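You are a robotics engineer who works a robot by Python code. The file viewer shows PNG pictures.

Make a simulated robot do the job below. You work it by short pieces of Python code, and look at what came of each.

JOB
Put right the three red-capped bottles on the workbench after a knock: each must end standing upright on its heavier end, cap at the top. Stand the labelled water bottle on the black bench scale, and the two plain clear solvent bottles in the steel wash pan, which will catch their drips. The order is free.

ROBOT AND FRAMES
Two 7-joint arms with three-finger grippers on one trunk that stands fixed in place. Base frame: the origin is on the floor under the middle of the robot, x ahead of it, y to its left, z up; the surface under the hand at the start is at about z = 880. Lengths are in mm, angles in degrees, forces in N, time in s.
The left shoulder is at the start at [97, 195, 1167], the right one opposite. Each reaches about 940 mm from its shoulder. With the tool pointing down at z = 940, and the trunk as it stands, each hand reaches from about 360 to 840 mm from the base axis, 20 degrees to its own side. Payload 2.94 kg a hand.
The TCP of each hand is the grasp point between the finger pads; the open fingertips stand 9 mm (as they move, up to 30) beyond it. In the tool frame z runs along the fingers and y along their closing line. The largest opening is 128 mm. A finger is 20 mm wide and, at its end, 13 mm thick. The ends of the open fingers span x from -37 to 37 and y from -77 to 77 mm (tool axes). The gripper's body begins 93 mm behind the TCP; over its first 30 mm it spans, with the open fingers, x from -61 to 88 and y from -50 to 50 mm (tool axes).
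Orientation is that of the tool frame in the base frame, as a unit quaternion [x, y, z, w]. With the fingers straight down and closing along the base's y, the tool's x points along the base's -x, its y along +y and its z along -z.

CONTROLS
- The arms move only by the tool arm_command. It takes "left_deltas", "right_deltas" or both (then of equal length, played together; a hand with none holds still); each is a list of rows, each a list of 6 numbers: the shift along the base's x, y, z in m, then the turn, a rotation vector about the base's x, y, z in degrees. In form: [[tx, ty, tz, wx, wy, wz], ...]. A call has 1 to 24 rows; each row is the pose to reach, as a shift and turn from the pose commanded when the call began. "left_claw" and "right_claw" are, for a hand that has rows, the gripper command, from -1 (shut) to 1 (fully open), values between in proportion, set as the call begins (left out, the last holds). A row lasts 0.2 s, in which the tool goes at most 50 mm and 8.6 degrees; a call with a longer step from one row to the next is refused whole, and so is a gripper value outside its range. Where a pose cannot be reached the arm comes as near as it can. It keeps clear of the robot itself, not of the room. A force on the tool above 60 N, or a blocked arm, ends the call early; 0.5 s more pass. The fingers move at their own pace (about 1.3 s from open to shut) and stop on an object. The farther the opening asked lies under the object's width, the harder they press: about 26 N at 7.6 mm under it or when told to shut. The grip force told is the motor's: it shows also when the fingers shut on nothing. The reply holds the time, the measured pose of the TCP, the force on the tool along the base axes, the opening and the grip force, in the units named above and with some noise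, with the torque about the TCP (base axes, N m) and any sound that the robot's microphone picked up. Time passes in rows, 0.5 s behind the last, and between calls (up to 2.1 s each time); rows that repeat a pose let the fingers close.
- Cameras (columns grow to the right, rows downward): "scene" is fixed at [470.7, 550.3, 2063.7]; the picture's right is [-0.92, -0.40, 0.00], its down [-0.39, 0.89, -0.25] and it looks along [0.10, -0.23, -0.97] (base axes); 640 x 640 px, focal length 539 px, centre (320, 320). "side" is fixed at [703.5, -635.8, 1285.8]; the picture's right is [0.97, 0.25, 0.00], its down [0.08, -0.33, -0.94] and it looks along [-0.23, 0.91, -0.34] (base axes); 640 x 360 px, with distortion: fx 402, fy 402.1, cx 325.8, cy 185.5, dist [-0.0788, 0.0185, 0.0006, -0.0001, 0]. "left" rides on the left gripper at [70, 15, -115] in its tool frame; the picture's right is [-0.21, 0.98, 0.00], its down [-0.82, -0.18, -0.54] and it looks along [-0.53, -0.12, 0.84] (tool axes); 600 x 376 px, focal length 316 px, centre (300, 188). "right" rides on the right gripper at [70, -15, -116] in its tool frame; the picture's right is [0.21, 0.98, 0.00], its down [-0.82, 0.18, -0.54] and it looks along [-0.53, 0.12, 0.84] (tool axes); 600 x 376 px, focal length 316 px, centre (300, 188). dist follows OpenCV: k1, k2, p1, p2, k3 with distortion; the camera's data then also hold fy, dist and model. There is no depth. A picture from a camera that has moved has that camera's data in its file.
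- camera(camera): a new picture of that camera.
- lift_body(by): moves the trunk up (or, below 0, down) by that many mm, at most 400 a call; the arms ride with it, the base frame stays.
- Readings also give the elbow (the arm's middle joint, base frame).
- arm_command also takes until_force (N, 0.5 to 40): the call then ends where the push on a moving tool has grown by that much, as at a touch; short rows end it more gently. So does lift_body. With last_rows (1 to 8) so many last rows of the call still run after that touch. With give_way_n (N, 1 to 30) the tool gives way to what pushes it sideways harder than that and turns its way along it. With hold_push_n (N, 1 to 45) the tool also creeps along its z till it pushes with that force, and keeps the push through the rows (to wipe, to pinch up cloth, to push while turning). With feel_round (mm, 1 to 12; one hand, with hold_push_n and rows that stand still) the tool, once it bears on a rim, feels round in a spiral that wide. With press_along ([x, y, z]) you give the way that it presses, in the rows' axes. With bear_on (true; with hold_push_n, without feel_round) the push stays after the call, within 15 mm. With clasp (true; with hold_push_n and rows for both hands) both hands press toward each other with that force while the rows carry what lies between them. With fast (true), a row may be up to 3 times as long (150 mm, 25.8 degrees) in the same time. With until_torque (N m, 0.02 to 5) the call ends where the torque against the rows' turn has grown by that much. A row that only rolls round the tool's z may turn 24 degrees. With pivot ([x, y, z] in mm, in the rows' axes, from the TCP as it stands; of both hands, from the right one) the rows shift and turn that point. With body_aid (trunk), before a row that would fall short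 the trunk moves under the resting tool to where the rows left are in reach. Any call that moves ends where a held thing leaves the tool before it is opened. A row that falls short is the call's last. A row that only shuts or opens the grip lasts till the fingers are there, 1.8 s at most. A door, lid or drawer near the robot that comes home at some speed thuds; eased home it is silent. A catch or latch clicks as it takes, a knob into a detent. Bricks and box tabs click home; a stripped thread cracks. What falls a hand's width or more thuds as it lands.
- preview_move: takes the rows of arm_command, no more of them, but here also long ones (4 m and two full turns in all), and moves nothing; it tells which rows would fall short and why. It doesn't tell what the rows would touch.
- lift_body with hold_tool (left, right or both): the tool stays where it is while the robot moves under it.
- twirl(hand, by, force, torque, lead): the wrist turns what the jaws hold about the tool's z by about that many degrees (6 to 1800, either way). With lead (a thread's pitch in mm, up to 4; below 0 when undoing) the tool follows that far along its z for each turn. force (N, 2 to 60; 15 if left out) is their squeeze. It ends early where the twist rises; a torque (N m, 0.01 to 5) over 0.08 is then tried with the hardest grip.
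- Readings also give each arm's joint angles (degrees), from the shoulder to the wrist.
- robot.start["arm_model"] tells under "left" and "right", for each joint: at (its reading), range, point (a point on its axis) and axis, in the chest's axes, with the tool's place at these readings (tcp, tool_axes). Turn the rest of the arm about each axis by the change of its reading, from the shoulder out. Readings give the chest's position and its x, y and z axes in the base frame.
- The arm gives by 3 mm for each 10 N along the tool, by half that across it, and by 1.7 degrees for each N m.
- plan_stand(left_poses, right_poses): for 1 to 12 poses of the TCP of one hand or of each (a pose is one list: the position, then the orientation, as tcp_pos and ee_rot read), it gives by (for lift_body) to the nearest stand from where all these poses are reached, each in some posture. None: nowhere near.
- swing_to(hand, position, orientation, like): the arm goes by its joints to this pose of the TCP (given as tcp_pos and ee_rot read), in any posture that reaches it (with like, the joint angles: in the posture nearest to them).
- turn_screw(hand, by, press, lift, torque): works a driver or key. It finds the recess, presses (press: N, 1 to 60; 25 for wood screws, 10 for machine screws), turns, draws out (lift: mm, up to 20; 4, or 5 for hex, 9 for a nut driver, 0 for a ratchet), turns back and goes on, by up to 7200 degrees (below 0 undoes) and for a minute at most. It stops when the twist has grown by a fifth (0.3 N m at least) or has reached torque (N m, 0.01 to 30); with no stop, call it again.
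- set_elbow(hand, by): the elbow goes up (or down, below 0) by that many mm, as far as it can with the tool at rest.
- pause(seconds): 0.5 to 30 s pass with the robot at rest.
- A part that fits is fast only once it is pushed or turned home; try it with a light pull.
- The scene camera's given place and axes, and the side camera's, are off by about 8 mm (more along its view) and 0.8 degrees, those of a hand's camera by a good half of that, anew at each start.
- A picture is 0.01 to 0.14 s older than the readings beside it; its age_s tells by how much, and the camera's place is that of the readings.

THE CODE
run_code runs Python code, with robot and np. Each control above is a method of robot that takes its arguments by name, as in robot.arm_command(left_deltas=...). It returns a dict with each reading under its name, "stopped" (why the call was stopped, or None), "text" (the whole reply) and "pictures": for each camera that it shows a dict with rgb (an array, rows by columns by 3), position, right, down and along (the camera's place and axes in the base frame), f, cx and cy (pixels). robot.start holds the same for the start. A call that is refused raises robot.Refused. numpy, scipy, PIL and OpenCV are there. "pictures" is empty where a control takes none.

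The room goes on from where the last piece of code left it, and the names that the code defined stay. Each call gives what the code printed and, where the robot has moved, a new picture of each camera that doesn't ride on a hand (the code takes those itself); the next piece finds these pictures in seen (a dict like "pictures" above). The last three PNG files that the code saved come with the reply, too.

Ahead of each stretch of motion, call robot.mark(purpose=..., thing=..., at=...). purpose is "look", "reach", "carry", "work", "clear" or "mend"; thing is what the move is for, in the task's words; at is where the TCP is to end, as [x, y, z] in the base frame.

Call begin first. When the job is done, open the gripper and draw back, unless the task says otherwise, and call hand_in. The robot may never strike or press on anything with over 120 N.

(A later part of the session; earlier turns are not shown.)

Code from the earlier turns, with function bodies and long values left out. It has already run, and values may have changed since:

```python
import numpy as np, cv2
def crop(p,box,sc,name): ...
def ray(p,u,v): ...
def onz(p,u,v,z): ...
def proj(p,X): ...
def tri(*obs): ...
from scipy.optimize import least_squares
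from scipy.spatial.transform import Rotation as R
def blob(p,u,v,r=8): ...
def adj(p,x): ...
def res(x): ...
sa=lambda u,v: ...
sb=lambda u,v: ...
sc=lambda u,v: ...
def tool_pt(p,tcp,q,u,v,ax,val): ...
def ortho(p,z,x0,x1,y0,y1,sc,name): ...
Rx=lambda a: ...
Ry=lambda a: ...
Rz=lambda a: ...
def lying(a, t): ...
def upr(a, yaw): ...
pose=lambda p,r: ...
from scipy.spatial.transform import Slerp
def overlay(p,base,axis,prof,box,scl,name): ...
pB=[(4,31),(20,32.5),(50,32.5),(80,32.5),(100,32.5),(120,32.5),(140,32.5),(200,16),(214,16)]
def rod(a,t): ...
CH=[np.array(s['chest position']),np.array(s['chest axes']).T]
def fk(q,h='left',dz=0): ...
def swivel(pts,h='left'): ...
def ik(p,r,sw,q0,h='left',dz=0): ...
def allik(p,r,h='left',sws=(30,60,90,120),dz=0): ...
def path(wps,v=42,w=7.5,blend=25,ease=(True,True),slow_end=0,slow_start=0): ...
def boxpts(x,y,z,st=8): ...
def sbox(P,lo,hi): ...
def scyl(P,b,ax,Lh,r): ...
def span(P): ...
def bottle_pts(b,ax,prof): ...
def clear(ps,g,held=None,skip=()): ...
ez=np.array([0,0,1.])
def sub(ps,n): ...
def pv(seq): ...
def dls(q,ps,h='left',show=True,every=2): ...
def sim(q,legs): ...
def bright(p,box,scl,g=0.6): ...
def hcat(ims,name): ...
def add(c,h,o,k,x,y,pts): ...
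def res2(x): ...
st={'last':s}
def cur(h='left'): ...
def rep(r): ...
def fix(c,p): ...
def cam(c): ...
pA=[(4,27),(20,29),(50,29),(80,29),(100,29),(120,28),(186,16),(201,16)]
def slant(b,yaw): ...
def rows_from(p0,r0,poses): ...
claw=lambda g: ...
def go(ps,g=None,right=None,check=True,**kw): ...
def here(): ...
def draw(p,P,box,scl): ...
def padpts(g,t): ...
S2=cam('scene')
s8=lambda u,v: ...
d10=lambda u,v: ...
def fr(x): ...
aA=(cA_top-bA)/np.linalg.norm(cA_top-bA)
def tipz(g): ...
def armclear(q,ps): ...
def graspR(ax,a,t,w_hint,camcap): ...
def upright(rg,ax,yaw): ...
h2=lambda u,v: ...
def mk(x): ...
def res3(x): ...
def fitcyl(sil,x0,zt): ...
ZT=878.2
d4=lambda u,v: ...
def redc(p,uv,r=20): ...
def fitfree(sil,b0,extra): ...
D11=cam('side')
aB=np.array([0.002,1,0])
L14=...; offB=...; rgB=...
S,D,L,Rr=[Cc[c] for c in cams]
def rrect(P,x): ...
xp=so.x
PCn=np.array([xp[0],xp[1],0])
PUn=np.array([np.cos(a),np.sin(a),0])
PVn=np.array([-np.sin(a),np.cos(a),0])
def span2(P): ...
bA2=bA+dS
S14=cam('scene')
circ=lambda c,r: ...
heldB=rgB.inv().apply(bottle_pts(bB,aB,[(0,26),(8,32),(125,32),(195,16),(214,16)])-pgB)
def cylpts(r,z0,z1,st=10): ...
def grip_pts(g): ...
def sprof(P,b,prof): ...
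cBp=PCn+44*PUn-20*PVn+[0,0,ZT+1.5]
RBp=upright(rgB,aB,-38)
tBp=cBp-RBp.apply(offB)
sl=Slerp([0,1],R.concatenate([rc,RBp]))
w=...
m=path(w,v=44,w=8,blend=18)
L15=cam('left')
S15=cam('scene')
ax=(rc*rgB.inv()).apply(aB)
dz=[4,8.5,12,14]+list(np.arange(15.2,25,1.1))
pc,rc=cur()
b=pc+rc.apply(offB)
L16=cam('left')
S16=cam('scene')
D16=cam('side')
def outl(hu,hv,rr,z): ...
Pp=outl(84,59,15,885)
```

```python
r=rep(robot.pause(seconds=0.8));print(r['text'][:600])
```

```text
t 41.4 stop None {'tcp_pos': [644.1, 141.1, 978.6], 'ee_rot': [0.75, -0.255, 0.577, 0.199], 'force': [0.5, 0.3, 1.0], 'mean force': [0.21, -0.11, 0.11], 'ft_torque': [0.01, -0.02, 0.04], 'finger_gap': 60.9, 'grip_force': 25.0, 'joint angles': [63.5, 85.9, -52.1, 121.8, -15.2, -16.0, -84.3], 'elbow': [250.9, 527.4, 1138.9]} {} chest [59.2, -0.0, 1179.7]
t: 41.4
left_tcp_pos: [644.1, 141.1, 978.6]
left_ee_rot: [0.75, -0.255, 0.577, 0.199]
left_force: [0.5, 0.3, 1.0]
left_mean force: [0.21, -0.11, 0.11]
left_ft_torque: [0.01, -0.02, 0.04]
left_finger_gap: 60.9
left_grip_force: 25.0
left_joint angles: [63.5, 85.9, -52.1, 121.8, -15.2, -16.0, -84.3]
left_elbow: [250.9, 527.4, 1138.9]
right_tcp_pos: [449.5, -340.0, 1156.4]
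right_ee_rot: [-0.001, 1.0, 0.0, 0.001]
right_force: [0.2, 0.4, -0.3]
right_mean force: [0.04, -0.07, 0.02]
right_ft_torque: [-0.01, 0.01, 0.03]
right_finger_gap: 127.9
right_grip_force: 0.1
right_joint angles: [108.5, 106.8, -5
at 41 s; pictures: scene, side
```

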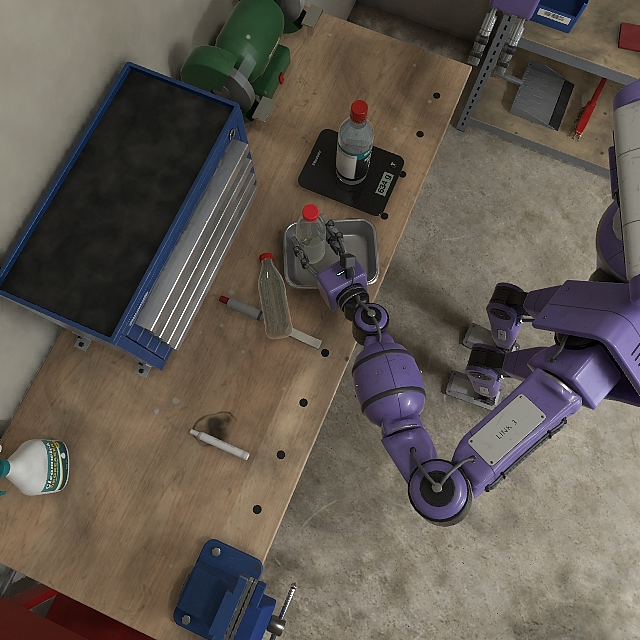

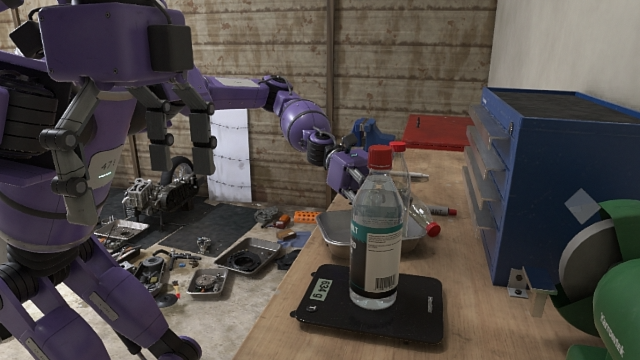

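```python
pc,rc=cur();st['cmd']=(pc,rc)
back=pc-72*rc.apply(ez)+[0,0,15]
robot.mark(purpose='clear',thing='clear solvent bottle in the steel wash pan',at=back.round(1).tolist())
r=go([here()],86,check=False)
S17=cam('scene');D17=cam('side');L17=cam('left')
c17=tri((S17,*redc(S17,(310,212),14)),(D17,*redc(D17,(400,147),8)));print(c17)
print(redc(S16,(310,212),14),redc(S17,(310,212),14),redc(D16,(400,147),8),redc(D17,(400,147),8))
hcat([bright(L16,(150,0,450,376),2,.9),bright(L17,(150,0,450,376),2,.9)],'a.png')
```

```text
t 42.2 stop None {'tcp_pos': [644.0, 141.0, 978.7], 'ee_rot': [0.75, -0.255, 0.577, 0.199], 'force': [-0.5, 0.9, 0.0], 'mean force': [-0.08, -0.22, 0.18], 'ft_torque': [-0.01, -0.01, 0.01], 'finger_gap': 85.6, 'grip_force': 0.1, 'joint angles': [63.5, 85.9, -52.1, 121.8, -15.1, -16.0, -84.3], 'elbow': [250.9, 527.4, 1138.9]} {} chest [59.3, -0.0, 1179.7]
   err [-0.1 -0.1  0.1] [0. 0. 0.]
(array([ 656.5,  134.9, 1094. ]), [2.1, 2.1])
(np.float64(310.33982683982686), np.float64(212.9069264069264)) (np.float64(310.37068965517244), np.float64(212.88793103448276)) (np.float64(399.9), np.float64(145.66)) (np.float64(399.8636363636364), np.float64(145.6931818181818))
at 42 s; pictures: scene, side, a.png
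```

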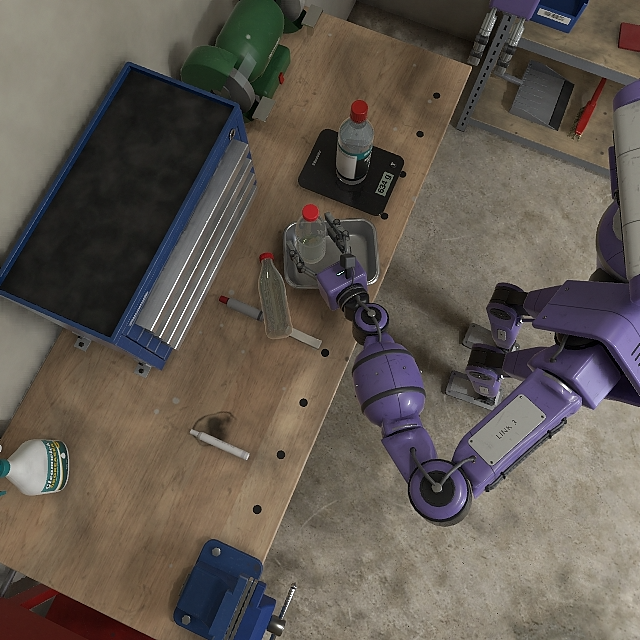

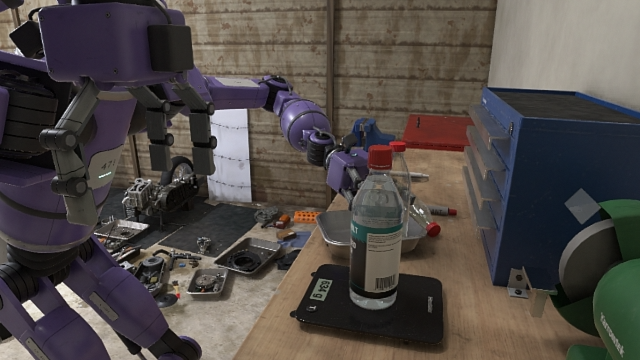

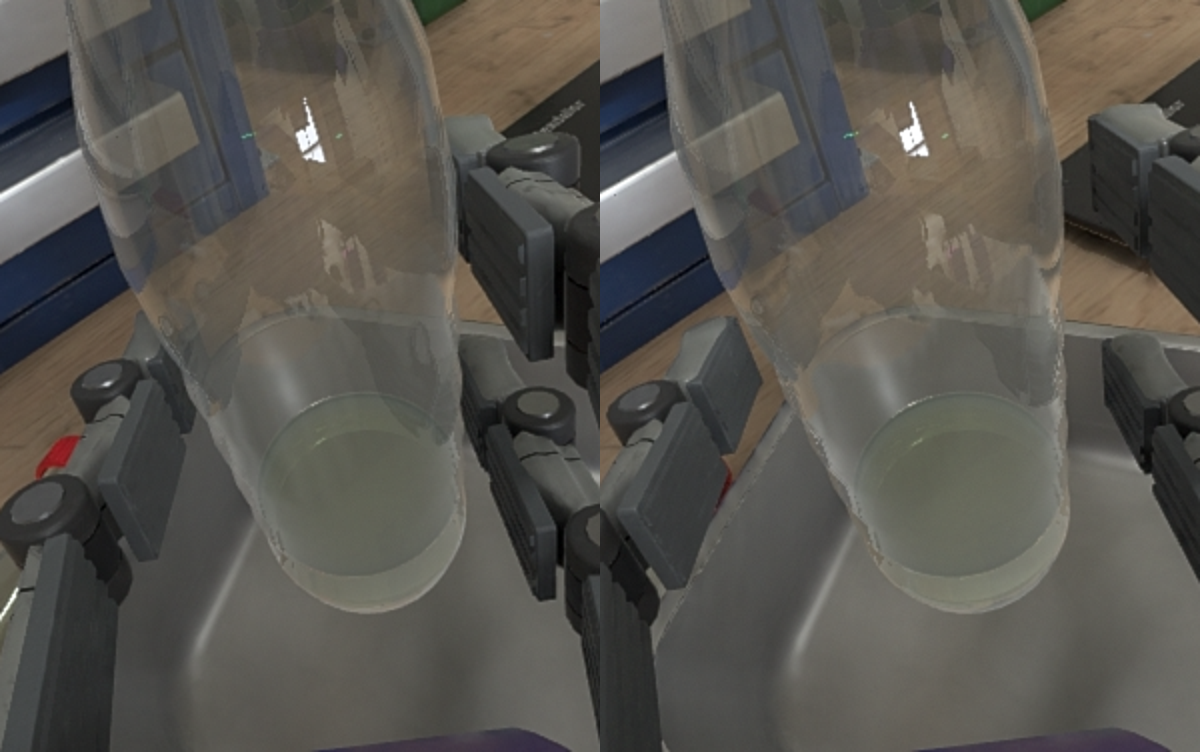

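```python
ZF=885.8;cBp=np.array([654.7,133.8,ZF]);profB=[(0,27),(8,33),(132,33),(155,27),(192,16),(216,16)]
print(redc(S2,(267,257),9),redc(S17,(267,257),9))
RA=graspR(aA,15,6,[1,0,0],False);tA=bA2+76.5*aA-12*RA.apply(ez);upA=np.array([-.08,.02,1]);preA=tA+78*upA
m0=path([here(),(back,rc)],v=35);clear(m0,86);q=armclear(st['last']['left_joint angles'],m0)
print(np.degrees((RA*rc.inv()).as_rotvec()))
sl=Slerp([0,1],R.concatenate([rc,RA]))
for f in(.25,.5,.75):print(sl(f).as_matrix().T.round(2).tolist())
for w in ([(back,rc),([625,300,1060],sl(.45)),(preA+[-12,25,50],RA),(preA,RA)],[(back,rc),([630,280,1060],sl(.3)),(preA+[-10,30,50],sl(.85)),(preA,RA)]):
    m=path(w,v=46,w=8.3,slow_start=.8,slow_end=.7);clear(m,86);armclear(q,m+[(tA,RA)])
    print(robot.preview_move(left_deltas=rows_from(*here(),[(back,rc)]+sub(m,22)+[(tA,RA)]))['text'])
```

```text
(np.float64(266.58641975308643), np.float64(256.3395061728395)) (np.float64(266.85135135135135), np.float64(256.1756756756757))
5 rows; wrist 349 391 {'hand-pan': (25, 0), 'hand-A': (53, 0), 'hand-Bp': (9, 0)}
   forearm {} end [ 40.  98. -29. 130. -27. -13. -68.] min [ 40.  87. -51. 123. -27. -16. -83.] max [ 62.  98. -29. 130. -15. -13. -68.] step 8.0
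[-51.9  46.2 143.6]
[[0.37, 0.25, 0.9], [-0.01, -0.96, 0.28], [0.93, -0.11, -0.35]]
[[0.24, 0.64, 0.72], [0.6, -0.69, 0.41], [0.76, 0.33, -0.55]]
[[-0.11, 0.84, 0.54], [0.93, -0.1, 0.34], [0.34, 0.54, -0.77]]
22 rows; wrist 305 611 {'hand-box': (58, 21), 'hand-pan': (55, 21), 'hand-A': (41, 21), 'hand-Bp': (24, 2)}
   forearm {'box': (49, 22), 'Bp': (22, 22)} end [ 107.   58.  -76.   71.   78. -106.  -20.] min [  41.   58.  -76.   71.  -24. -115.  -72.] max [116. 101. -31. 139.  81. -17. -20.] step 9.0
left hand would fall short: row 17, 18, 19, 20, 21, 22, 23, 24 (row 17: the arm would meet the robot's body; short by 4.0 mm and 10.0 degrees; another posture of the arm reaches the last pose; with body_aid the robot looks for a place from which the rows are in reach)
21 rows; wrist 320 611 {'hand-box': (58, 20), 'hand-pan': (55, 20), 'hand-A': (41, 20), 'hand-Bp': (23, 2)}
   forearm {'box': (49, 21), 'Bp': (22, 21)} end [ 104.   57.  -70.   71.   74. -108.  -21.] min [  41.   57.  -70.   71.  -24. -115.  -73.] max [110. 102. -30. 136.  77. -17. -21.] step 11.0
left hand would fall short: row 17, 18, 19, 20, 21, 22, 23 (row 17: the arm would meet the robot's body; short by 5.0 mm and 9.0 degrees; another posture of the arm reaches the last pose; with body_aid the robot looks for a place from which the rows are in reach)
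at 42 s; pictures: scene, side
```

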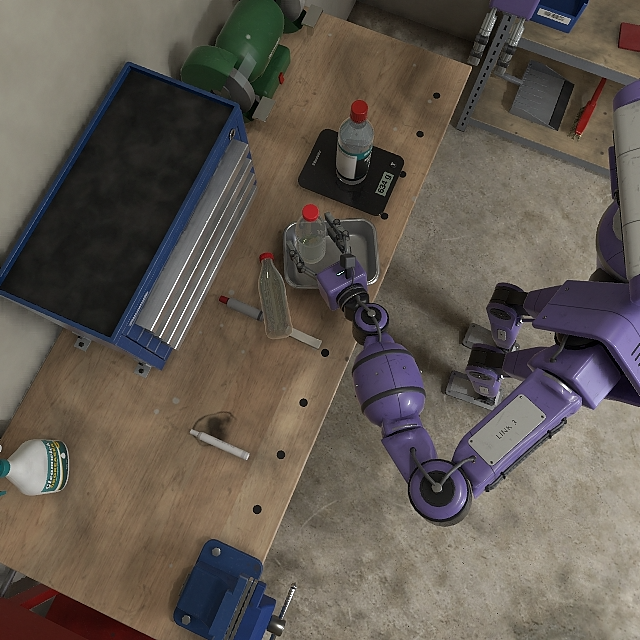

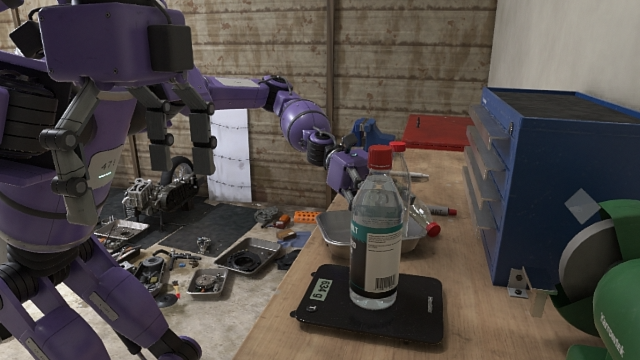

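```python
dls(q,m[11:],every=1) if False else None
o=dls(q,m,show=False)
for k in range(12,len(o)):print(k+2,o[k].round())
for a in(15,11):
    RA_=graspR(aA,a,6,[1,0,0],False);tA_=bA2+76.5*aA-12*RA_.apply(ez)
    for dz_ in(0,120):
        for sw in(100,115,130,145):
            qq=[ik(tA_+k*upA,RA_,sw,[130,60,-110,70,100,-90,-25],dz=dz_) for k in(0,70)]
            print(a,dz_,sw,[(x.round().astype(int).tolist(),round(c)) for x,c in qq],fk(qq[1][0],dz=dz_)[2][3].round())
```

```text
14 [  82.   71.  -36.  118.   38. -111.  -60.]
15 [  86.   69.  -38.  113.   42. -115.  -56.]
16 [  94.   70.  -47.  108.   49. -115.  -48.]
17 [ 100.   70.  -54.  102.   56. -115.  -42.]
18 [ 105.   70.  -59.   96.   62. -115.  -37.]
19 [ 108.   67.  -64.   90.   67. -115.  -32.]
20 [ 109.   64.  -66.   83.   71. -115.  -27.]
21 [ 110.   61.  -68.   76.   75. -115.  -23.]
22 [ 110.   60.  -68.   73.   77. -115.  -22.]
15 0 100 [([111, 59, -83, 71, 82, -102, -20], 0), ([118, 62, -84, 73, 86, -107, -20], 0)] [ 421.  372. 1231.]
15 0 115 [([122, 58, -102, 71, 94, -93, -19], 0), ([129, 61, -104, 73, 97, -98, -21], 0)] [ 419.  357. 1279.]
15 0 130 [([131, 55, -121, 71, 105, -84, -21], 0), ([139, 57, -123, 73, 109, -88, -23], 0)] [ 418.  330. 1321.]
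15 0 145 [([139, 50, -138, 71, 118, -75, -24], 0), ([147, 51, -140, 73, 121, -80, -27], 0)] [ 417.  294. 1353.]
15 120 100 [([101, 52, -82, 65, 76, -94, -19], 0), ([106, 57, -82, 71, 79, -99, -18], 0)] [ 427.  367. 1285.]
15 120 115 [([110, 52, -100, 65, 88, -85, -18], 0), ([117, 57, -102, 71, 91, -89, -17], 0)] [ 434.  353. 1331.]
15 120 130 [([118, 50, -118, 65, 101, -77, -19], 0), ([126, 54, -120, 71, 103, -80, -19], 0)] [ 440.  327. 1371.]
15 120 145 [([125, 45, -134, 64, 114, -68, -21], 0), ([134, 49, -137, 71, 116, -72, -22], 0)] [ 445.  292. 1402.]
11 0 100 [([111, 61, -82, 74, 83, -99, -19], 0), ([118, 64, -84, 76, 87, -104, -20], 0)] [ 412.  385. 1236.]
11 0 115 [([122, 61, -103, 74, 95, -89, -19], 0), ([130, 64, -105, 76, 99, -94, -20], 0)] [ 410.  370. 1285.]
11 0 130 [([133, 58, -122, 74, 107, -80, -21], 0), ([141, 60, -125, 76, 110, -84, -23], 0)] [ 408.  342. 1329.]
11 0 145 [([141, 52, -139, 74, 119, -71, -25], 0), ([149, 53, -142, 75, 122, -76, -27], 0)] [ 408.  305. 1363.]
11 120 100 [([100, 55, -81, 69, 77, -90, -19], 0), ([106, 60, -82, 75, 81, -95, -18], 0)] [ 418.  382. 1290.]
11 120 115 [([110, 55, -100, 68, 89, -81, -18], 0), ([117, 60, -102, 75, 92, -86, -17], 0)] [ 425.  367. 1338.]
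11 120 130 [([119, 53, -118, 68, 101, -72, -18], 0), ([128, 57, -121, 74, 104, -76, -19], 0)] [ 432.  340. 1380.]
11 120 145 [([126, 48, -135, 68, 114, -64, -21], 0), ([135, 51, -138, 74, 117, -67, -22], 0)] [ 438.  304. 1413.]
at 42 s; pictures: none, as the robot has not moved
```

```python
robot.mark(purpose='clear',thing='clear solvent bottle in the steel wash pan',at=back.round(1).tolist())
r=go(m0)
q=np.array(r['left_joint angles']);print(swivel(fk(q)[2]))
preA=tA+70*upA
W1=[(back,rc),([650,290,1055],sl(.3)),(preA+[0,30,40],sl(.8)),(preA,RA)]
m=path(W1,v=46,w=8.3,slow_start=.8,slow_end=.7);clear(m,86)
for sw in(130,140,150,160):
    q2,c=ik(back,rc,sw,q);qq=q.copy()
    for s_ in np.linspace(swivel(fk(q)[2]),sw,15):qq,c=ik(back,rc,s_,qq)
    print(sw,qq.round(),round(c),fk(qq)[2][3].round());e=armclear(qq,m+[(tA,RA)]);print('   sw end',swivel(fk(e)[2]))
```

```text
t 43.5 stop None {'tcp_pos': [588.7, 183.5, 1011.8], 'ee_rot': [0.75, -0.256, 0.576, 0.199], 'force': [0.1, 0.5, 0.1], 'ft_torque': [-0.01, 0.03, 0.01], 'finger_gap': 85.6, 'grip_force': 0.0, 'joint angles': [40.0, 97.5, -29.5, 129.9, -26.8, -13.2, -68.7], 'elbow': [184.8, 550.8, 1187.2]} {} chest [59.2, -0.0, 1179.7]
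   err [-0.4 -0.3 -0.2] [ 0.1  0.1 -0.1]
105.1693101040787
21 rows; wrist 335 611 {'hand-box': (57, 20), 'hand-pan': (48, 20), 'hand-A': (35, 20), 'hand-Bp': (19, 2)}
130 [ 143.   98. -147.  130.  -65.  -30.  -27.] 31 [ 239.  514. 1289.]
   forearm {'box': (49, 21), 'Bp': (25, 21)} end [ 133.   54. -126.   71.  109.  -82.  -21.] min [ 133.   54. -147.   71.  -58.  -87.  -49.] max [ 158.  101. -125.  133.  110.  -29.  -21.] step 13.0
   sw end 133.7148264607901
140 [ 141.   95. -147.  129.  -67.  -35.  -25.] 317 [ 252.  509. 1289.]
   forearm {'box': (49, 21), 'Bp': (25, 21)} end [ 133.   54. -126.   71.  109.  -82.  -21.] min [ 133.   54. -147.   71.  -58.  -87.  -49.] max [ 158.  101. -125.  133.  110.  -29.  -21.] step 13.0
   sw end 133.71482646078928
150 [ 138.   93. -147.  128.  -69.  -39.  -23.] 910 [ 263.  504. 1287.]
   forearm {'box': (49, 21), 'Bp': (25, 21)} end [ 133.   54. -126.   71.  109.  -82.  -21.] min [ 133.   54. -147.   71.  -58.  -87.  -49.] max [ 158.  101. -125.  133.  110.  -29.  -21.] step 13.0
   sw end 133.71482646079022
160 [ 136.   91. -147.  127.  -70.  -43.  -22.] 1813 [ 275.  499. 1284.]
   forearm {'box': (49, 21), 'Bp': (25, 21)} end [ 133.   54. -126.   71.  109.  -82.  -21.] min [ 133.   54. -147.   71.  -58.  -87.  -49.] max [ 158.  101. -125.  133.  110.  -29.  -21.] step 13.0
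   sw end 133.71482646078985
at 44 s; pictures: scene, side
```

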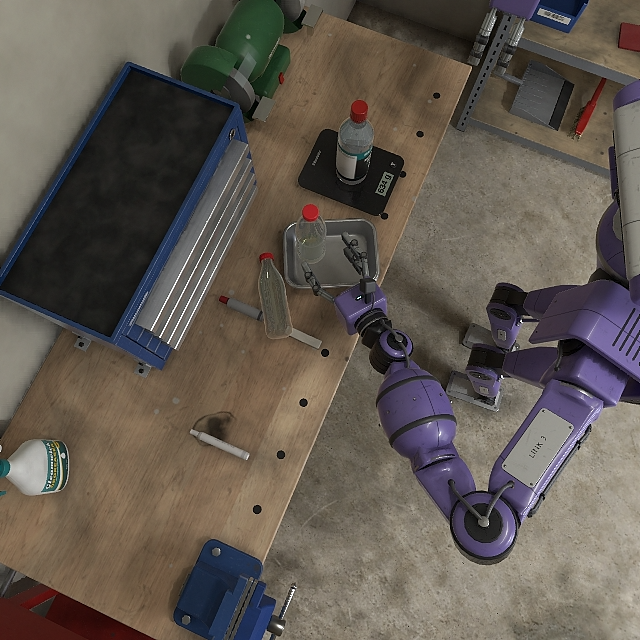

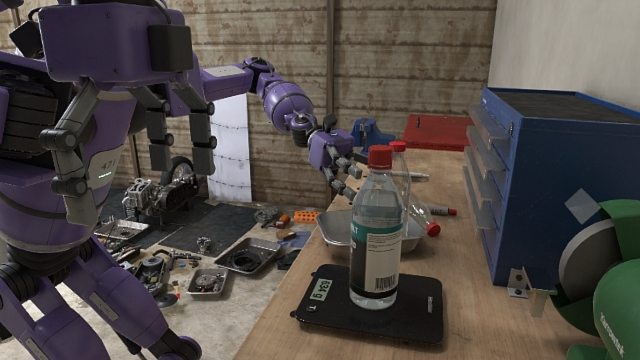

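```python
for am in(-25,-15,-8):
    Rm=graspR(aA,am,6,[1,0,0],False);mid=tA+[5,10,105]
    sl=Slerp([0,1],R.concatenate([here()[1],Rm]))
    m=path([here(),([620,275,1045],sl(.35)),(mid,Rm)],v=46,w=8.3,slow_start=.8,slow_end=.8);print('==',am);clear(m,86);e=armclear(q,m);print(swivel(fk(e)[2]),fk(e)[2][3])
    print(robot.preview_move(left_deltas=rows_from(*here(),m))['text'])
    for s_ in np.linspace(swivel(fk(e)[2]),130,10):e,c=ik(mid,Rm,s_,e)
    print(e,c,fk(e)[2][3]);m2=path([(mid,Rm),(preA,RA)]);clear(m2,76);e=armclear(e,m2+[(tA,RA)])
```

```text
== -25
21 rows; wrist 333 558 {'hand-box': (56, 20), 'hand-A': (40, 11), 'hand-Bp': (26, 2)}
   forearm {} end [ 85.  74. -32.  87.  85. -94. -27.] min [ 40.  74. -32.  87. -24. -94. -67.] max [ 85. 107. -29. 133.  85. -15. -27.] step 10.0
70.83151244257324 [ 339.7  471.3 1149.2]
every row is in reach
[ 156.8   76.3 -142.    87.4  130.6  -52.2  -40.9] 6.136727382982612e-26 [ 321.4  423.1 1371.1]
8 rows; wrist 559 611 {'hand-box': (59, 7), 'hand-pan': (48, 7), 'hand-A': (31, 7), 'hand-Bp': (33, 7)}
   forearm {'box': (49, 8), 'Bp': (25, 8)} end [ 142.   46. -147.   71.  125.  -71.  -27.] min [ 142.   46. -147.   71.  125.  -76.  -40.] max [ 157.   75. -143.   87.  130.  -53.  -27.] step 7.0
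== -15
21 rows; wrist 325 572 {'hand-box': (55, 20), 'hand-A': (42, 11), 'hand-Bp': (25, 2)}
   forearm {} end [  90.   67.  -32.   84.   76. -106.  -27.] min [  40.   67.  -33.   84.  -24. -106.  -67.] max [ 90. 105. -30. 135.  76. -16. -27.] step 9.0
66.37133407474914 [ 370.   441.9 1141.3]
every row is in reach
[ 153.4   72.  -136.8   84.1  123.7  -61.6  -34.3] 5.1969633777006386e-23 [ 343.7  402.2 1369.2]
7 rows; wrist 573 611 {'hand-box': (59, 0), 'hand-pan': (48, 6), 'hand-A': (31, 6), 'hand-Bp': (33, 6)}
   forearm {'box': (49, 7), 'Bp': (25, 7)} end [ 140.   48. -142.   71.  121.  -73.  -25.] min [ 140.   48. -142.   71.  121.  -79.  -34.] max [ 153.   71. -137.   84.  123.  -63.  -25.] step 7.0
== -8
21 rows; wrist 321 583 {'hand-box': (54, 20), 'hand-A': (44, 9), 'hand-Bp': (24, 2)}
   forearm {} end [  92.   63.  -31.   81.   69. -114.  -27.] min [  40.   63.  -34.   81.  -24. -114.  -68.] max [ 92. 103. -30. 136.  69. -16. -27.] step 9.0
63.220867871703916 [ 389.6  418.4 1134.9]
every row is in reach
[ 150.7   68.8 -133.2   81.3  119.9  -68.6  -31.1] 1.4097522822169845e-25 [ 360.4  386.1 1364.7]
6 rows; wrist 584 611 {'hand-box': (59, 0), 'hand-pan': (48, 5), 'hand-A': (31, 5), 'hand-Bp': (33, 5)}
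   forearm {'box': (49, 6), 'Bp': (25, 6)} end [ 139.   50. -138.   71.  118.  -75.  -24.] min [ 139.   50. -138.   71.  118.  -81.  -31.] max [ 151.   68. -134.   81.  120.  -69.  -24.] step 7.0
at 44 s; pictures: scene, side
```

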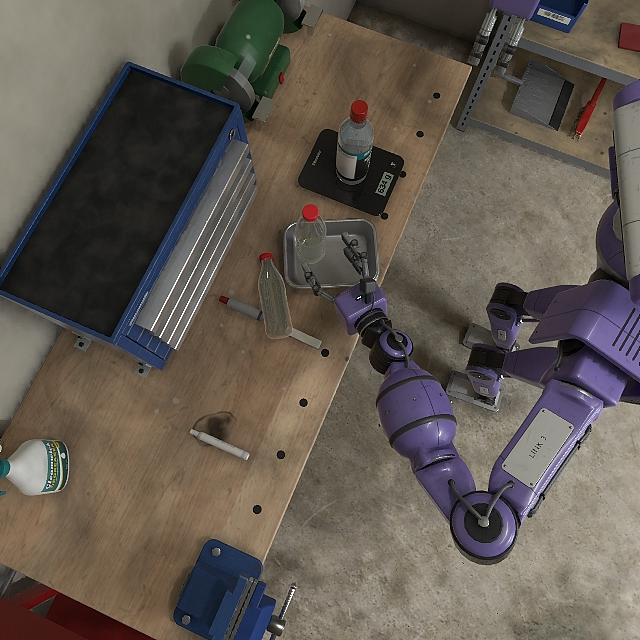

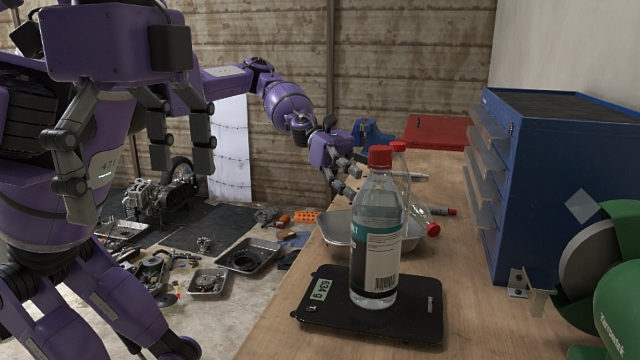

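```python
Rm=graspR(aA,-15,6,[1,0,0],False);mid=tA+[3,10,105]
sl=Slerp([0,1],R.concatenate([here()[1],Rm]))
m=path([here(),([620,275,1045],sl(.35)),(mid,Rm)],v=46,w=8.2,slow_start=.8,slow_end=.8)
robot.mark(purpose='mend',thing='fallen clear solvent bottle',at=tA.round(1).tolist())
r=go(m,78)
if not r['stopped']:
    r=rep(robot.set_elbow(hand='left',by=165));st['cmd']=None
L18=cam('left');overlay(L18,[bA2],[aA],[pA],(0,0,600,376),2,'a.png')
```

```text
t 48.2 stop None {'tcp_pos': [679.8, 295.6, 1032.6], 'ee_rot': [0.485, 0.872, 0.024, 0.065], 'force': [0.2, -0.2, 0.0], 'ft_torque': [0.05, 0.01, -0.02], 'finger_gap': 77.8, 'grip_force': 0.1, 'joint angles': [90.9, 69.3, -35.8, 84.6, 78.9, -103.4, -25.8], 'elbow': [363.8, 447.5, 1150.9]} {} chest [59.3, 0.1, 1179.8]
   err [-0.2 -0.4  0.2] [ 0.2 -0.  -0.3]
t 48.7 stop None {'tcp_pos': [680.3, 296.1, 1032.9], 'ee_rot': [0.484, 0.872, 0.024, 0.065], 'force': [-0.3, 1.1, 0.8], 'ft_torque': [0.01, -0.01, 0.0], 'finger_gap': 77.8, 'grip_force': 0.1, 'joint angles': [92.6, 70.6, -39.0, 84.6, 80.5, -101.7, -25.6], 'elbow': [363.8, 451.1, 1161.3]} {} chest [59.1, -0.1, 1179.7]
at 49 s; pictures: scene, side, a.png
```

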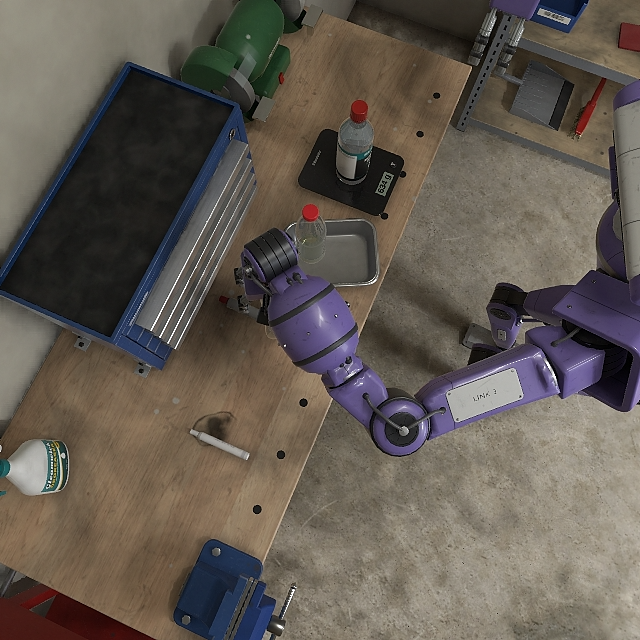

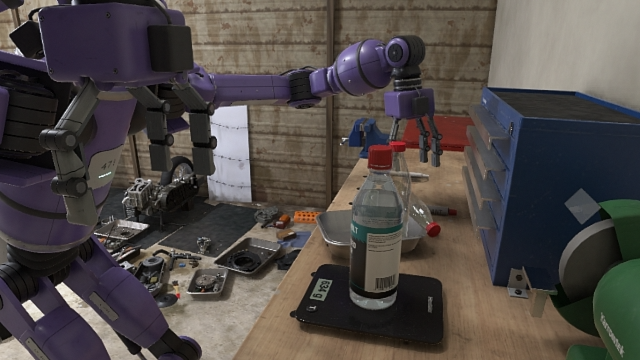

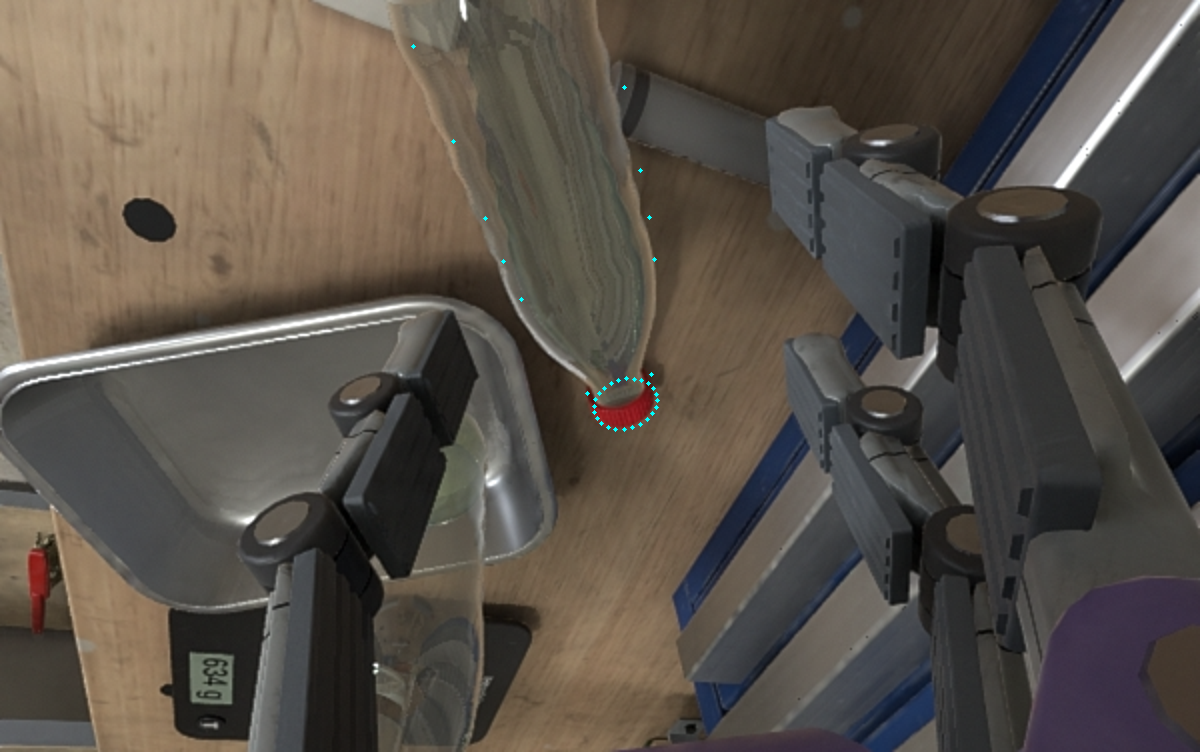

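```python
print(r['text'])
S18=cam('scene');D18=cam('side')
Sx=S14;Dx=D11
sil=[(Sx,s8(*uv)) for uv in[(144,410),(168,590),(199,760),(362,395),(395,590),(417,740)]]+[(Dx,d10(*uv)) for uv in[(980,178),(1080,272),(1150,345)]]+[(L18,h2(*uv)) for uv in[(395,35),(445,145),(485,235),(512,300),(597,15),(620,115),(643,215),(655,275)]]
def fr(x):
    b,c=x[:3],x[3:6];ax=(c-b)/np.linalg.norm(c-b);r=[]
    for p,uv in sil:
        o,d=ray(p,*uv);n=np.cross(d,ax);n/=np.linalg.norm(n);r.append((abs((b-o)@n)-x[6])*(2 if p is L18 else 1))
    r+=list((proj(Sx,c-7*ax)-s8(215,186))*2.2)+list((proj(Dx,c)-d10(1278,660))*2.2)+list((proj(L18,c)-h2(625,404))*2)
    return np.r_[r,np.linalg.norm(c-b)-201.5]
so=least_squares(fr,[635,355,923,742,186,897,29],loss='soft_l1');print(so.x,so.fun)
bA3=so.x[:3];aA3=(so.x[3:6]-bA3)/np.linalg.norm(so.x[3:6]-bA3);print(bA2,bA3,aA.round(3).tolist(),aA3.round(3).tolist())
print(rrect(np.array([onz(L18,*h2(*uv),922) for uv in[(200,328),(400,295),(470,304),(510,335),(535,420)]]),xp))
hcat([bright(S2,(240,235,320,355),6,.8),bright(S17,(240,235,320,355),6,.8)],'a.png')
```

```text
t: 48.7
left_tcp_pos: [680.3, 296.1, 1032.9]
left_ee_rot: [0.484, 0.872, 0.024, 0.065]
left_force: [-0.3, 1.1, 0.8]
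left_ft_torque: [0.01, -0.01, 0.0]
left_finger_gap: 77.8
left_grip_force: 0.1
left_joint angles: [92.6, 70.6, -39.0, 84.6, 80.5, -101.7, -25.6]
left_elbow: [363.8, 451.1, 1161.3]
left hand out of reach, approached as far as the arm can: row 1
right_tcp_pos: [449.2, -340.1, 1156.3]
right_ee_rot: [-0.001, 1.0, 0.0, 0.0]
right_force: [0.0, 0.0, -0.2]
right_ft_torque: [-0.01, 0.02, 0.03]
right_finger_gap: 127.9
right_grip_force: 0.1
right_joint angles: [108.5, 106.8, -51.2, 115.2, -64.6, 106.1, -138.5]
right_elbow: [190.8, -530.4, 1286.0]
trunk travel left (down, up): [-387.0, 160.0]
chest position: [59.1, -0.1, 1179.7]
chest axes: [[0.8677, 0.0, -0.4971], [0.0, 1.0, 0.0], [0.4971, -0.0001, 0.8677]]
[631.2 351.6 935.6 742.5 188.3 896.6  28.2] [ 3.1  4.6  3.7  1.   0.  -1.6 -0.3  0.7  0.2 -0.4 -0.4  0.1  1.9 -1.8
 -1.   0.1 -0.5  1.1  0.4  0.2 -0.1 -0.3  0.4 -0. ]
[633.7 353.8 929.3] [631.2 351.6 935.6] [0.544, -0.823, -0.167] [0.553, -0.811, -0.194]
[ 1.2  1.  -1.6 -2.  -1.9]
at 49 s; pictures: a.png
```

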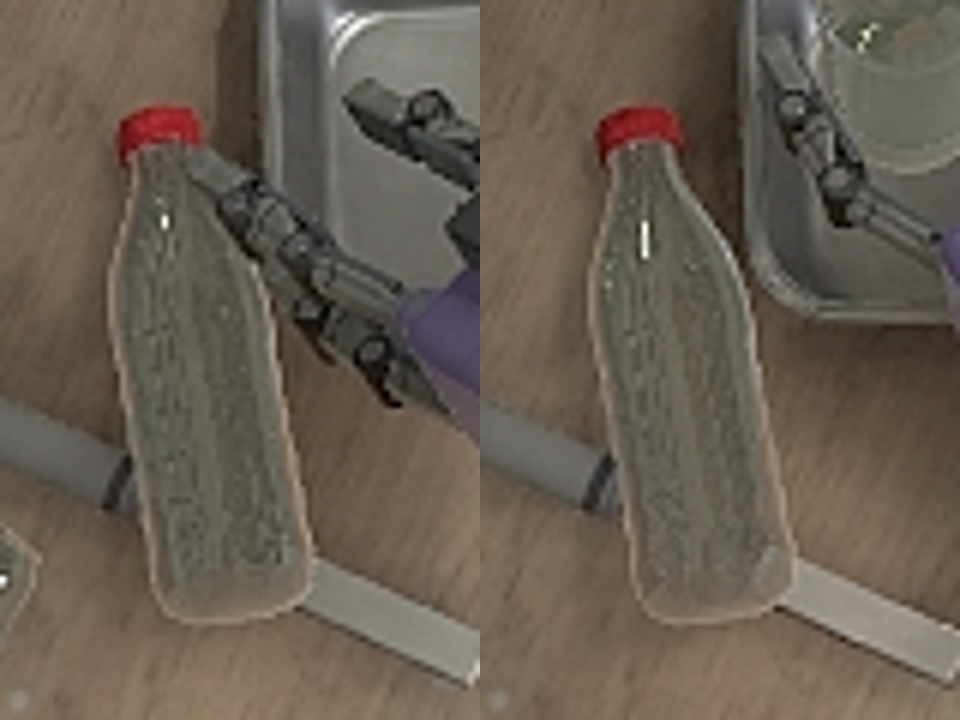

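```python
q=np.array(st['last']['left_joint angles'])
for a in(15,12,10,8,5):
    RA_=graspR(aA,a,6,[1,0,0],False);tA_=bA2+76.5*aA-12*RA_.apply(ez)
    m=path([here(),(tA_+55*upA,RA_),(tA_,RA_)]);print('==',a);armclear(q,m)
    print(robot.preview_move(left_deltas=rows_from(*here(),m))['text'])
L19=cam('left');overlay(L19,[bA2],[aA],[pA],(0,0,600,376),2,'a.png')
print('hole',onz(L19,*blob(L19,74.5,110,20),ZT),'spot',onz(L19,*h2(852,17),ZT))
```

```text
== 15
   forearm {'box': (49, 6), 'Bp': (21, 6)} end [ 100.   56.  -62.   71.   68. -112.  -22.] min [  94.   56.  -62.   71.   68. -115.  -25.] max [ 102.   70.  -40.   84.   80. -103.  -22.] step 7.0
left hand would fall short: row 4, 5, 6, 7 (row 4: the arm would meet the robot's body; short by 14.0 mm and 7.0 degrees; another posture of the arm reaches the last pose; with body_aid the robot looks for a place from which the rows are in reach)
== 12
   forearm {'box': (56, 6), 'Bp': (28, 6)} end [  97.   56.  -56.   73.   66. -112.  -23.] min [  93.   56.  -56.   73.   66. -115.  -25.] max [  99.   70.  -40.   84.   80. -103.  -23.] step 4.0
left hand would fall short: row 4, 5 (row 4: the arm would meet the robot's body; short by 15.0 mm and 7.0 degrees; another posture of the arm reaches the last pose; with body_aid the robot looks for a place from which the rows are in reach)
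== 10
   forearm {'box': (61, 6), 'Bp': (34, 6)} end [  96.   58.  -55.   75.   67. -111.  -23.] min [  93.   58.  -55.   75.   67. -113.  -25.] max [  99.   70.  -40.   84.   80. -103.  -23.] step 4.0
left hand would fall short: row 4, 5 (row 4: the arm would meet the robot's body; short by 7.0 mm and 3.0 degrees; another posture of the arm reaches the last pose; with body_aid the robot looks for a place from which the rows are in reach)
== 8
   forearm {'box': (66, 6), 'Bp': (39, 6)} end [  95.   59.  -54.   76.   68. -110.  -22.] min [  93.   59.  -54.   76.   68. -112.  -25.] max [  98.   70.  -40.   84.   80. -103.  -22.] step 4.0
left hand would fall short: row 4 (row 4: the arm would meet the robot's body; short by 5.0 mm and 2.0 degrees; another posture of the arm reaches the last pose; with body_aid the robot looks for a place from which the rows are in reach)
== 5
   forearm {'box': (74, 5), 'Bp': (46, 5)} end [  94.   60.  -52.   78.   69. -108.  -22.] min [  93.   60.  -52.   78.   69. -110.  -25.] max [  97.   70.  -40.   84.   80. -103.  -22.] step 4.0
every row is in reach
hole [530.7 218.2 878.2] spot [768.4 372.3 878.2]
at 49 s; pictures: scene, side, a.png
```

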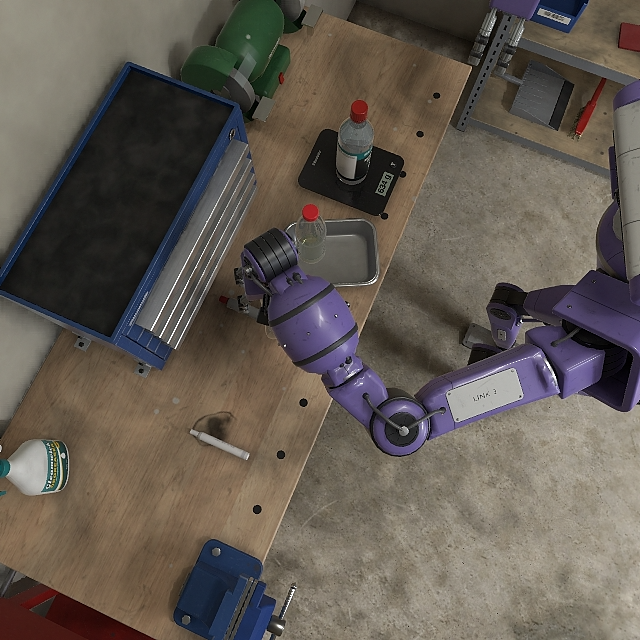

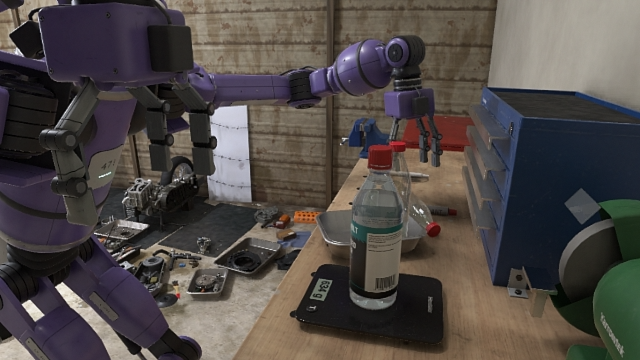

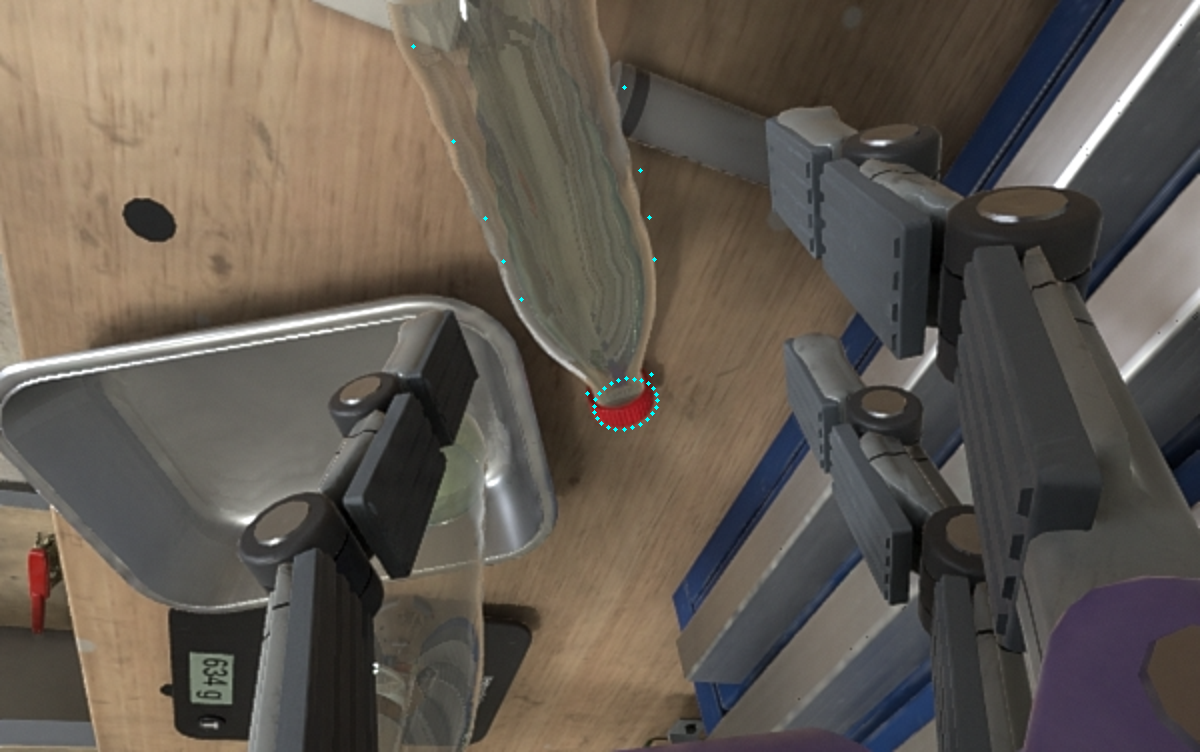

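```python
r=rep(robot.set_elbow(hand='left',by=120));st['cmd']=None
print([l for l in r['text'].split('\n') if 'reach' in l])
q=np.array(r['left_joint angles'])
for a in(15,12):
    RA_=graspR(aA,a,6,[1,0,0],False);tA_=bA2+76.5*aA-12*RA_.apply(ez)
    m=path([here(),(tA_+55*upA,RA_),(tA_,RA_)]);print('==',a);armclear(q,m)
    print(robot.preview_move(left_deltas=rows_from(*here(),m))['text'])
```

```text
t 49.3 stop None {'tcp_pos': [680.6, 295.3, 1032.0], 'ee_rot': [0.483, 0.873, 0.023, 0.066], 'force': [0.2, -0.2, 0.0], 'ft_torque': [-0.01, -0.02, 0.01], 'finger_gap': 77.8, 'grip_force': 0.1, 'joint angles': [93.9, 71.7, -41.6, 84.7, 82.0, -100.2, -25.3], 'elbow': [361.6, 452.0, 1168.0]} {} chest [59.1, -0.1, 1179.6]
['left hand out of reach, approached as far as the arm can: row 1']
== 15
   forearm {'box': (49, 6), 'Bp': (21, 6)} end [ 100.   56.  -62.   71.   68. -112.  -22.] min [  95.   56.  -62.   71.   68. -115.  -25.] max [ 102.   71.  -43.   84.   81. -102.  -22.] step 6.0
left hand would fall short: row 4, 5, 6, 7 (row 4: the arm would meet the robot's body; short by 13.0 mm and 7.0 degrees; another posture of the arm reaches the last pose; with body_aid the robot looks for a place from which the rows are in reach)
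== 12
   forearm {'box': (56, 6), 'Bp': (29, 6)} end [  98.   57.  -58.   73.   68. -111.  -22.] min [  95.   57.  -58.   73.   68. -114.  -25.] max [ 101.   71.  -43.   84.   81. -102.  -22.] step 4.0
left hand would fall short: row 4, 5, 6 (row 4: the arm would meet the robot's body; short by 14.0 mm and 7.0 degrees; another posture of the arm reaches the last pose; with body_aid the robot looks for a place from which the rows are in reach)
at 49 s; pictures: scene, side
```

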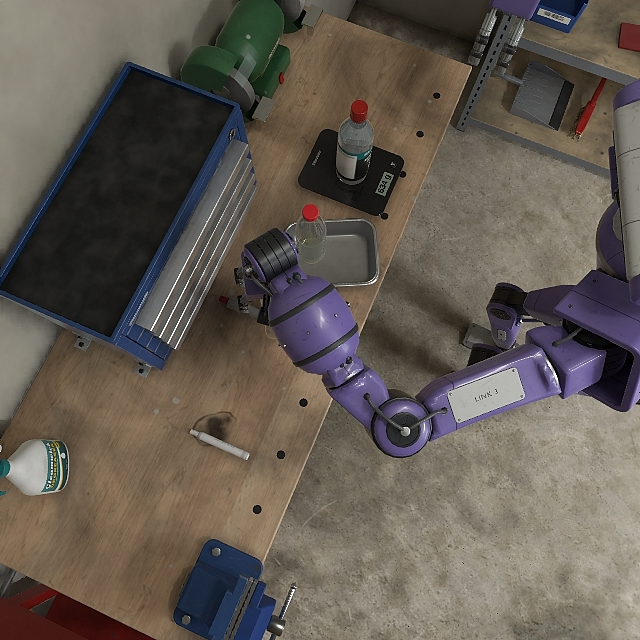

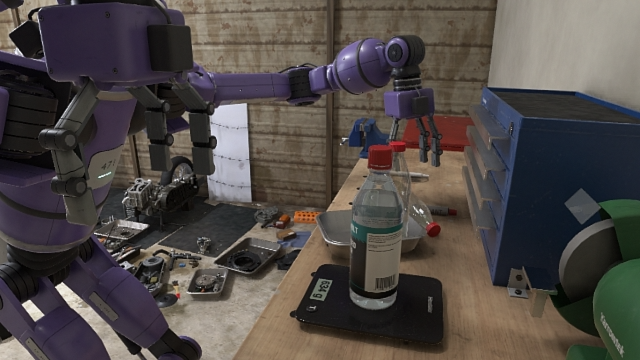

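```python
r=rep(robot.lift_body(by=140,hold_tool='left'));st['cmd']=None
print(r['text'])
CH[0]=np.array(r['chest position']);CH[1]=np.array(r['chest axes']).T
q=np.array(r['left_joint angles']);print(fk(q)[0],fk(q)[2][1])
for a in(15,12,10):
    RA_=graspR(aA,a,6,[1,0,0],False);tA_=bA2+76.5*aA-12*RA_.apply(ez)
    m=path([here(),(tA_+55*upA,RA_),(tA_,RA_)]);print('==',a);armclear(q,m)
    print(robot.preview_move(left_deltas=rows_from(*here(),m))['text'])
L20=cam('left');overlay(L20,[bA2],[aA],[pA],(0,0,600,376),2,'a.png')
```

```text
t 52.1 stop None {'tcp_pos': [680.1, 296.1, 1030.9], 'ee_rot': [0.484, 0.873, 0.023, 0.063], 'force': [0.1, 0.0, -0.2], 'ft_torque': [0.0, 0.02, -0.03], 'finger_gap': 77.8, 'grip_force': 0.1, 'joint angles': [73.3, 56.1, -53.8, 67.8, 76.7, -82.9, -33.2], 'elbow': [328.5, 415.2, 1270.5]} {} chest [1.9, -0.1, 1324.2]
t: 52.1
left_tcp_pos: [680.1, 296.1, 1030.9]
left_ee_rot: [0.484, 0.873, 0.023, 0.063]
left_force: [0.1, 0.0, -0.2]
left_ft_torque: [0.0, 0.02, -0.03]
left_finger_gap: 77.8
left_grip_force: 0.1
left_joint angles: [73.3, 56.1, -53.8, 67.8, 76.7, -82.9, -33.2]
left_elbow: [328.5, 415.2, 1270.5]
right_tcp_pos: [449.9, -338.9, 1294.6]
right_ee_rot: [0.001, 1.0, -0.003, -0.003]
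right_force: [0.2, -0.5, 1.1]
right_ft_torque: [-0.02, -0.02, -0.03]
right_finger_gap: 127.9
right_grip_force: 0.0
right_joint angles: [73.3, 86.0, -29.6, 105.3, -75.8, 115.2, -138.0]
right_elbow: [204.6, -519.1, 1384.7]
trunk travel left (down, up): [-527.0, 20.0]
chest position: [1.9, -0.1, 1324.2]
chest axes: [[0.9795, 0.0, -0.2014], [0.0, 1.0, -0.0001], [0.2014, 0.0, 0.9795]]
[ 679.6  295.8 1028.4] [  44.7  193.9 1330.4]
== 15
   forearm {'box': (49, 6), 'Bp': (17, 6)} end [ 81.  29. -71.  30.  64. -91. -37.] min [ 74.  29. -71.  30.  64. -95. -37.] max [ 82.  55. -55.  67.  76. -84. -31.] step 11.0
every row is in reach
== 12
   forearm {'box': (56, 6), 'Bp': (26, 6)} end [ 80.  33. -69.  37.  64. -90. -35.] min [ 74.  33. -69.  37.  64. -94. -35.] max [ 81.  55. -55.  67.  76. -84. -31.] step 9.0
every row is in reach
== 10
   forearm {'box': (61, 6), 'Bp': (33, 6)} end [ 79.  35. -68.  40.  65. -89. -34.] min [ 74.  35. -68.  40.  65. -93. -34.] max [ 80.  55. -55.  67.  76. -84. -31.] step 8.0
every row is in reach
at 52 s; pictures: scene, side, a.png
```

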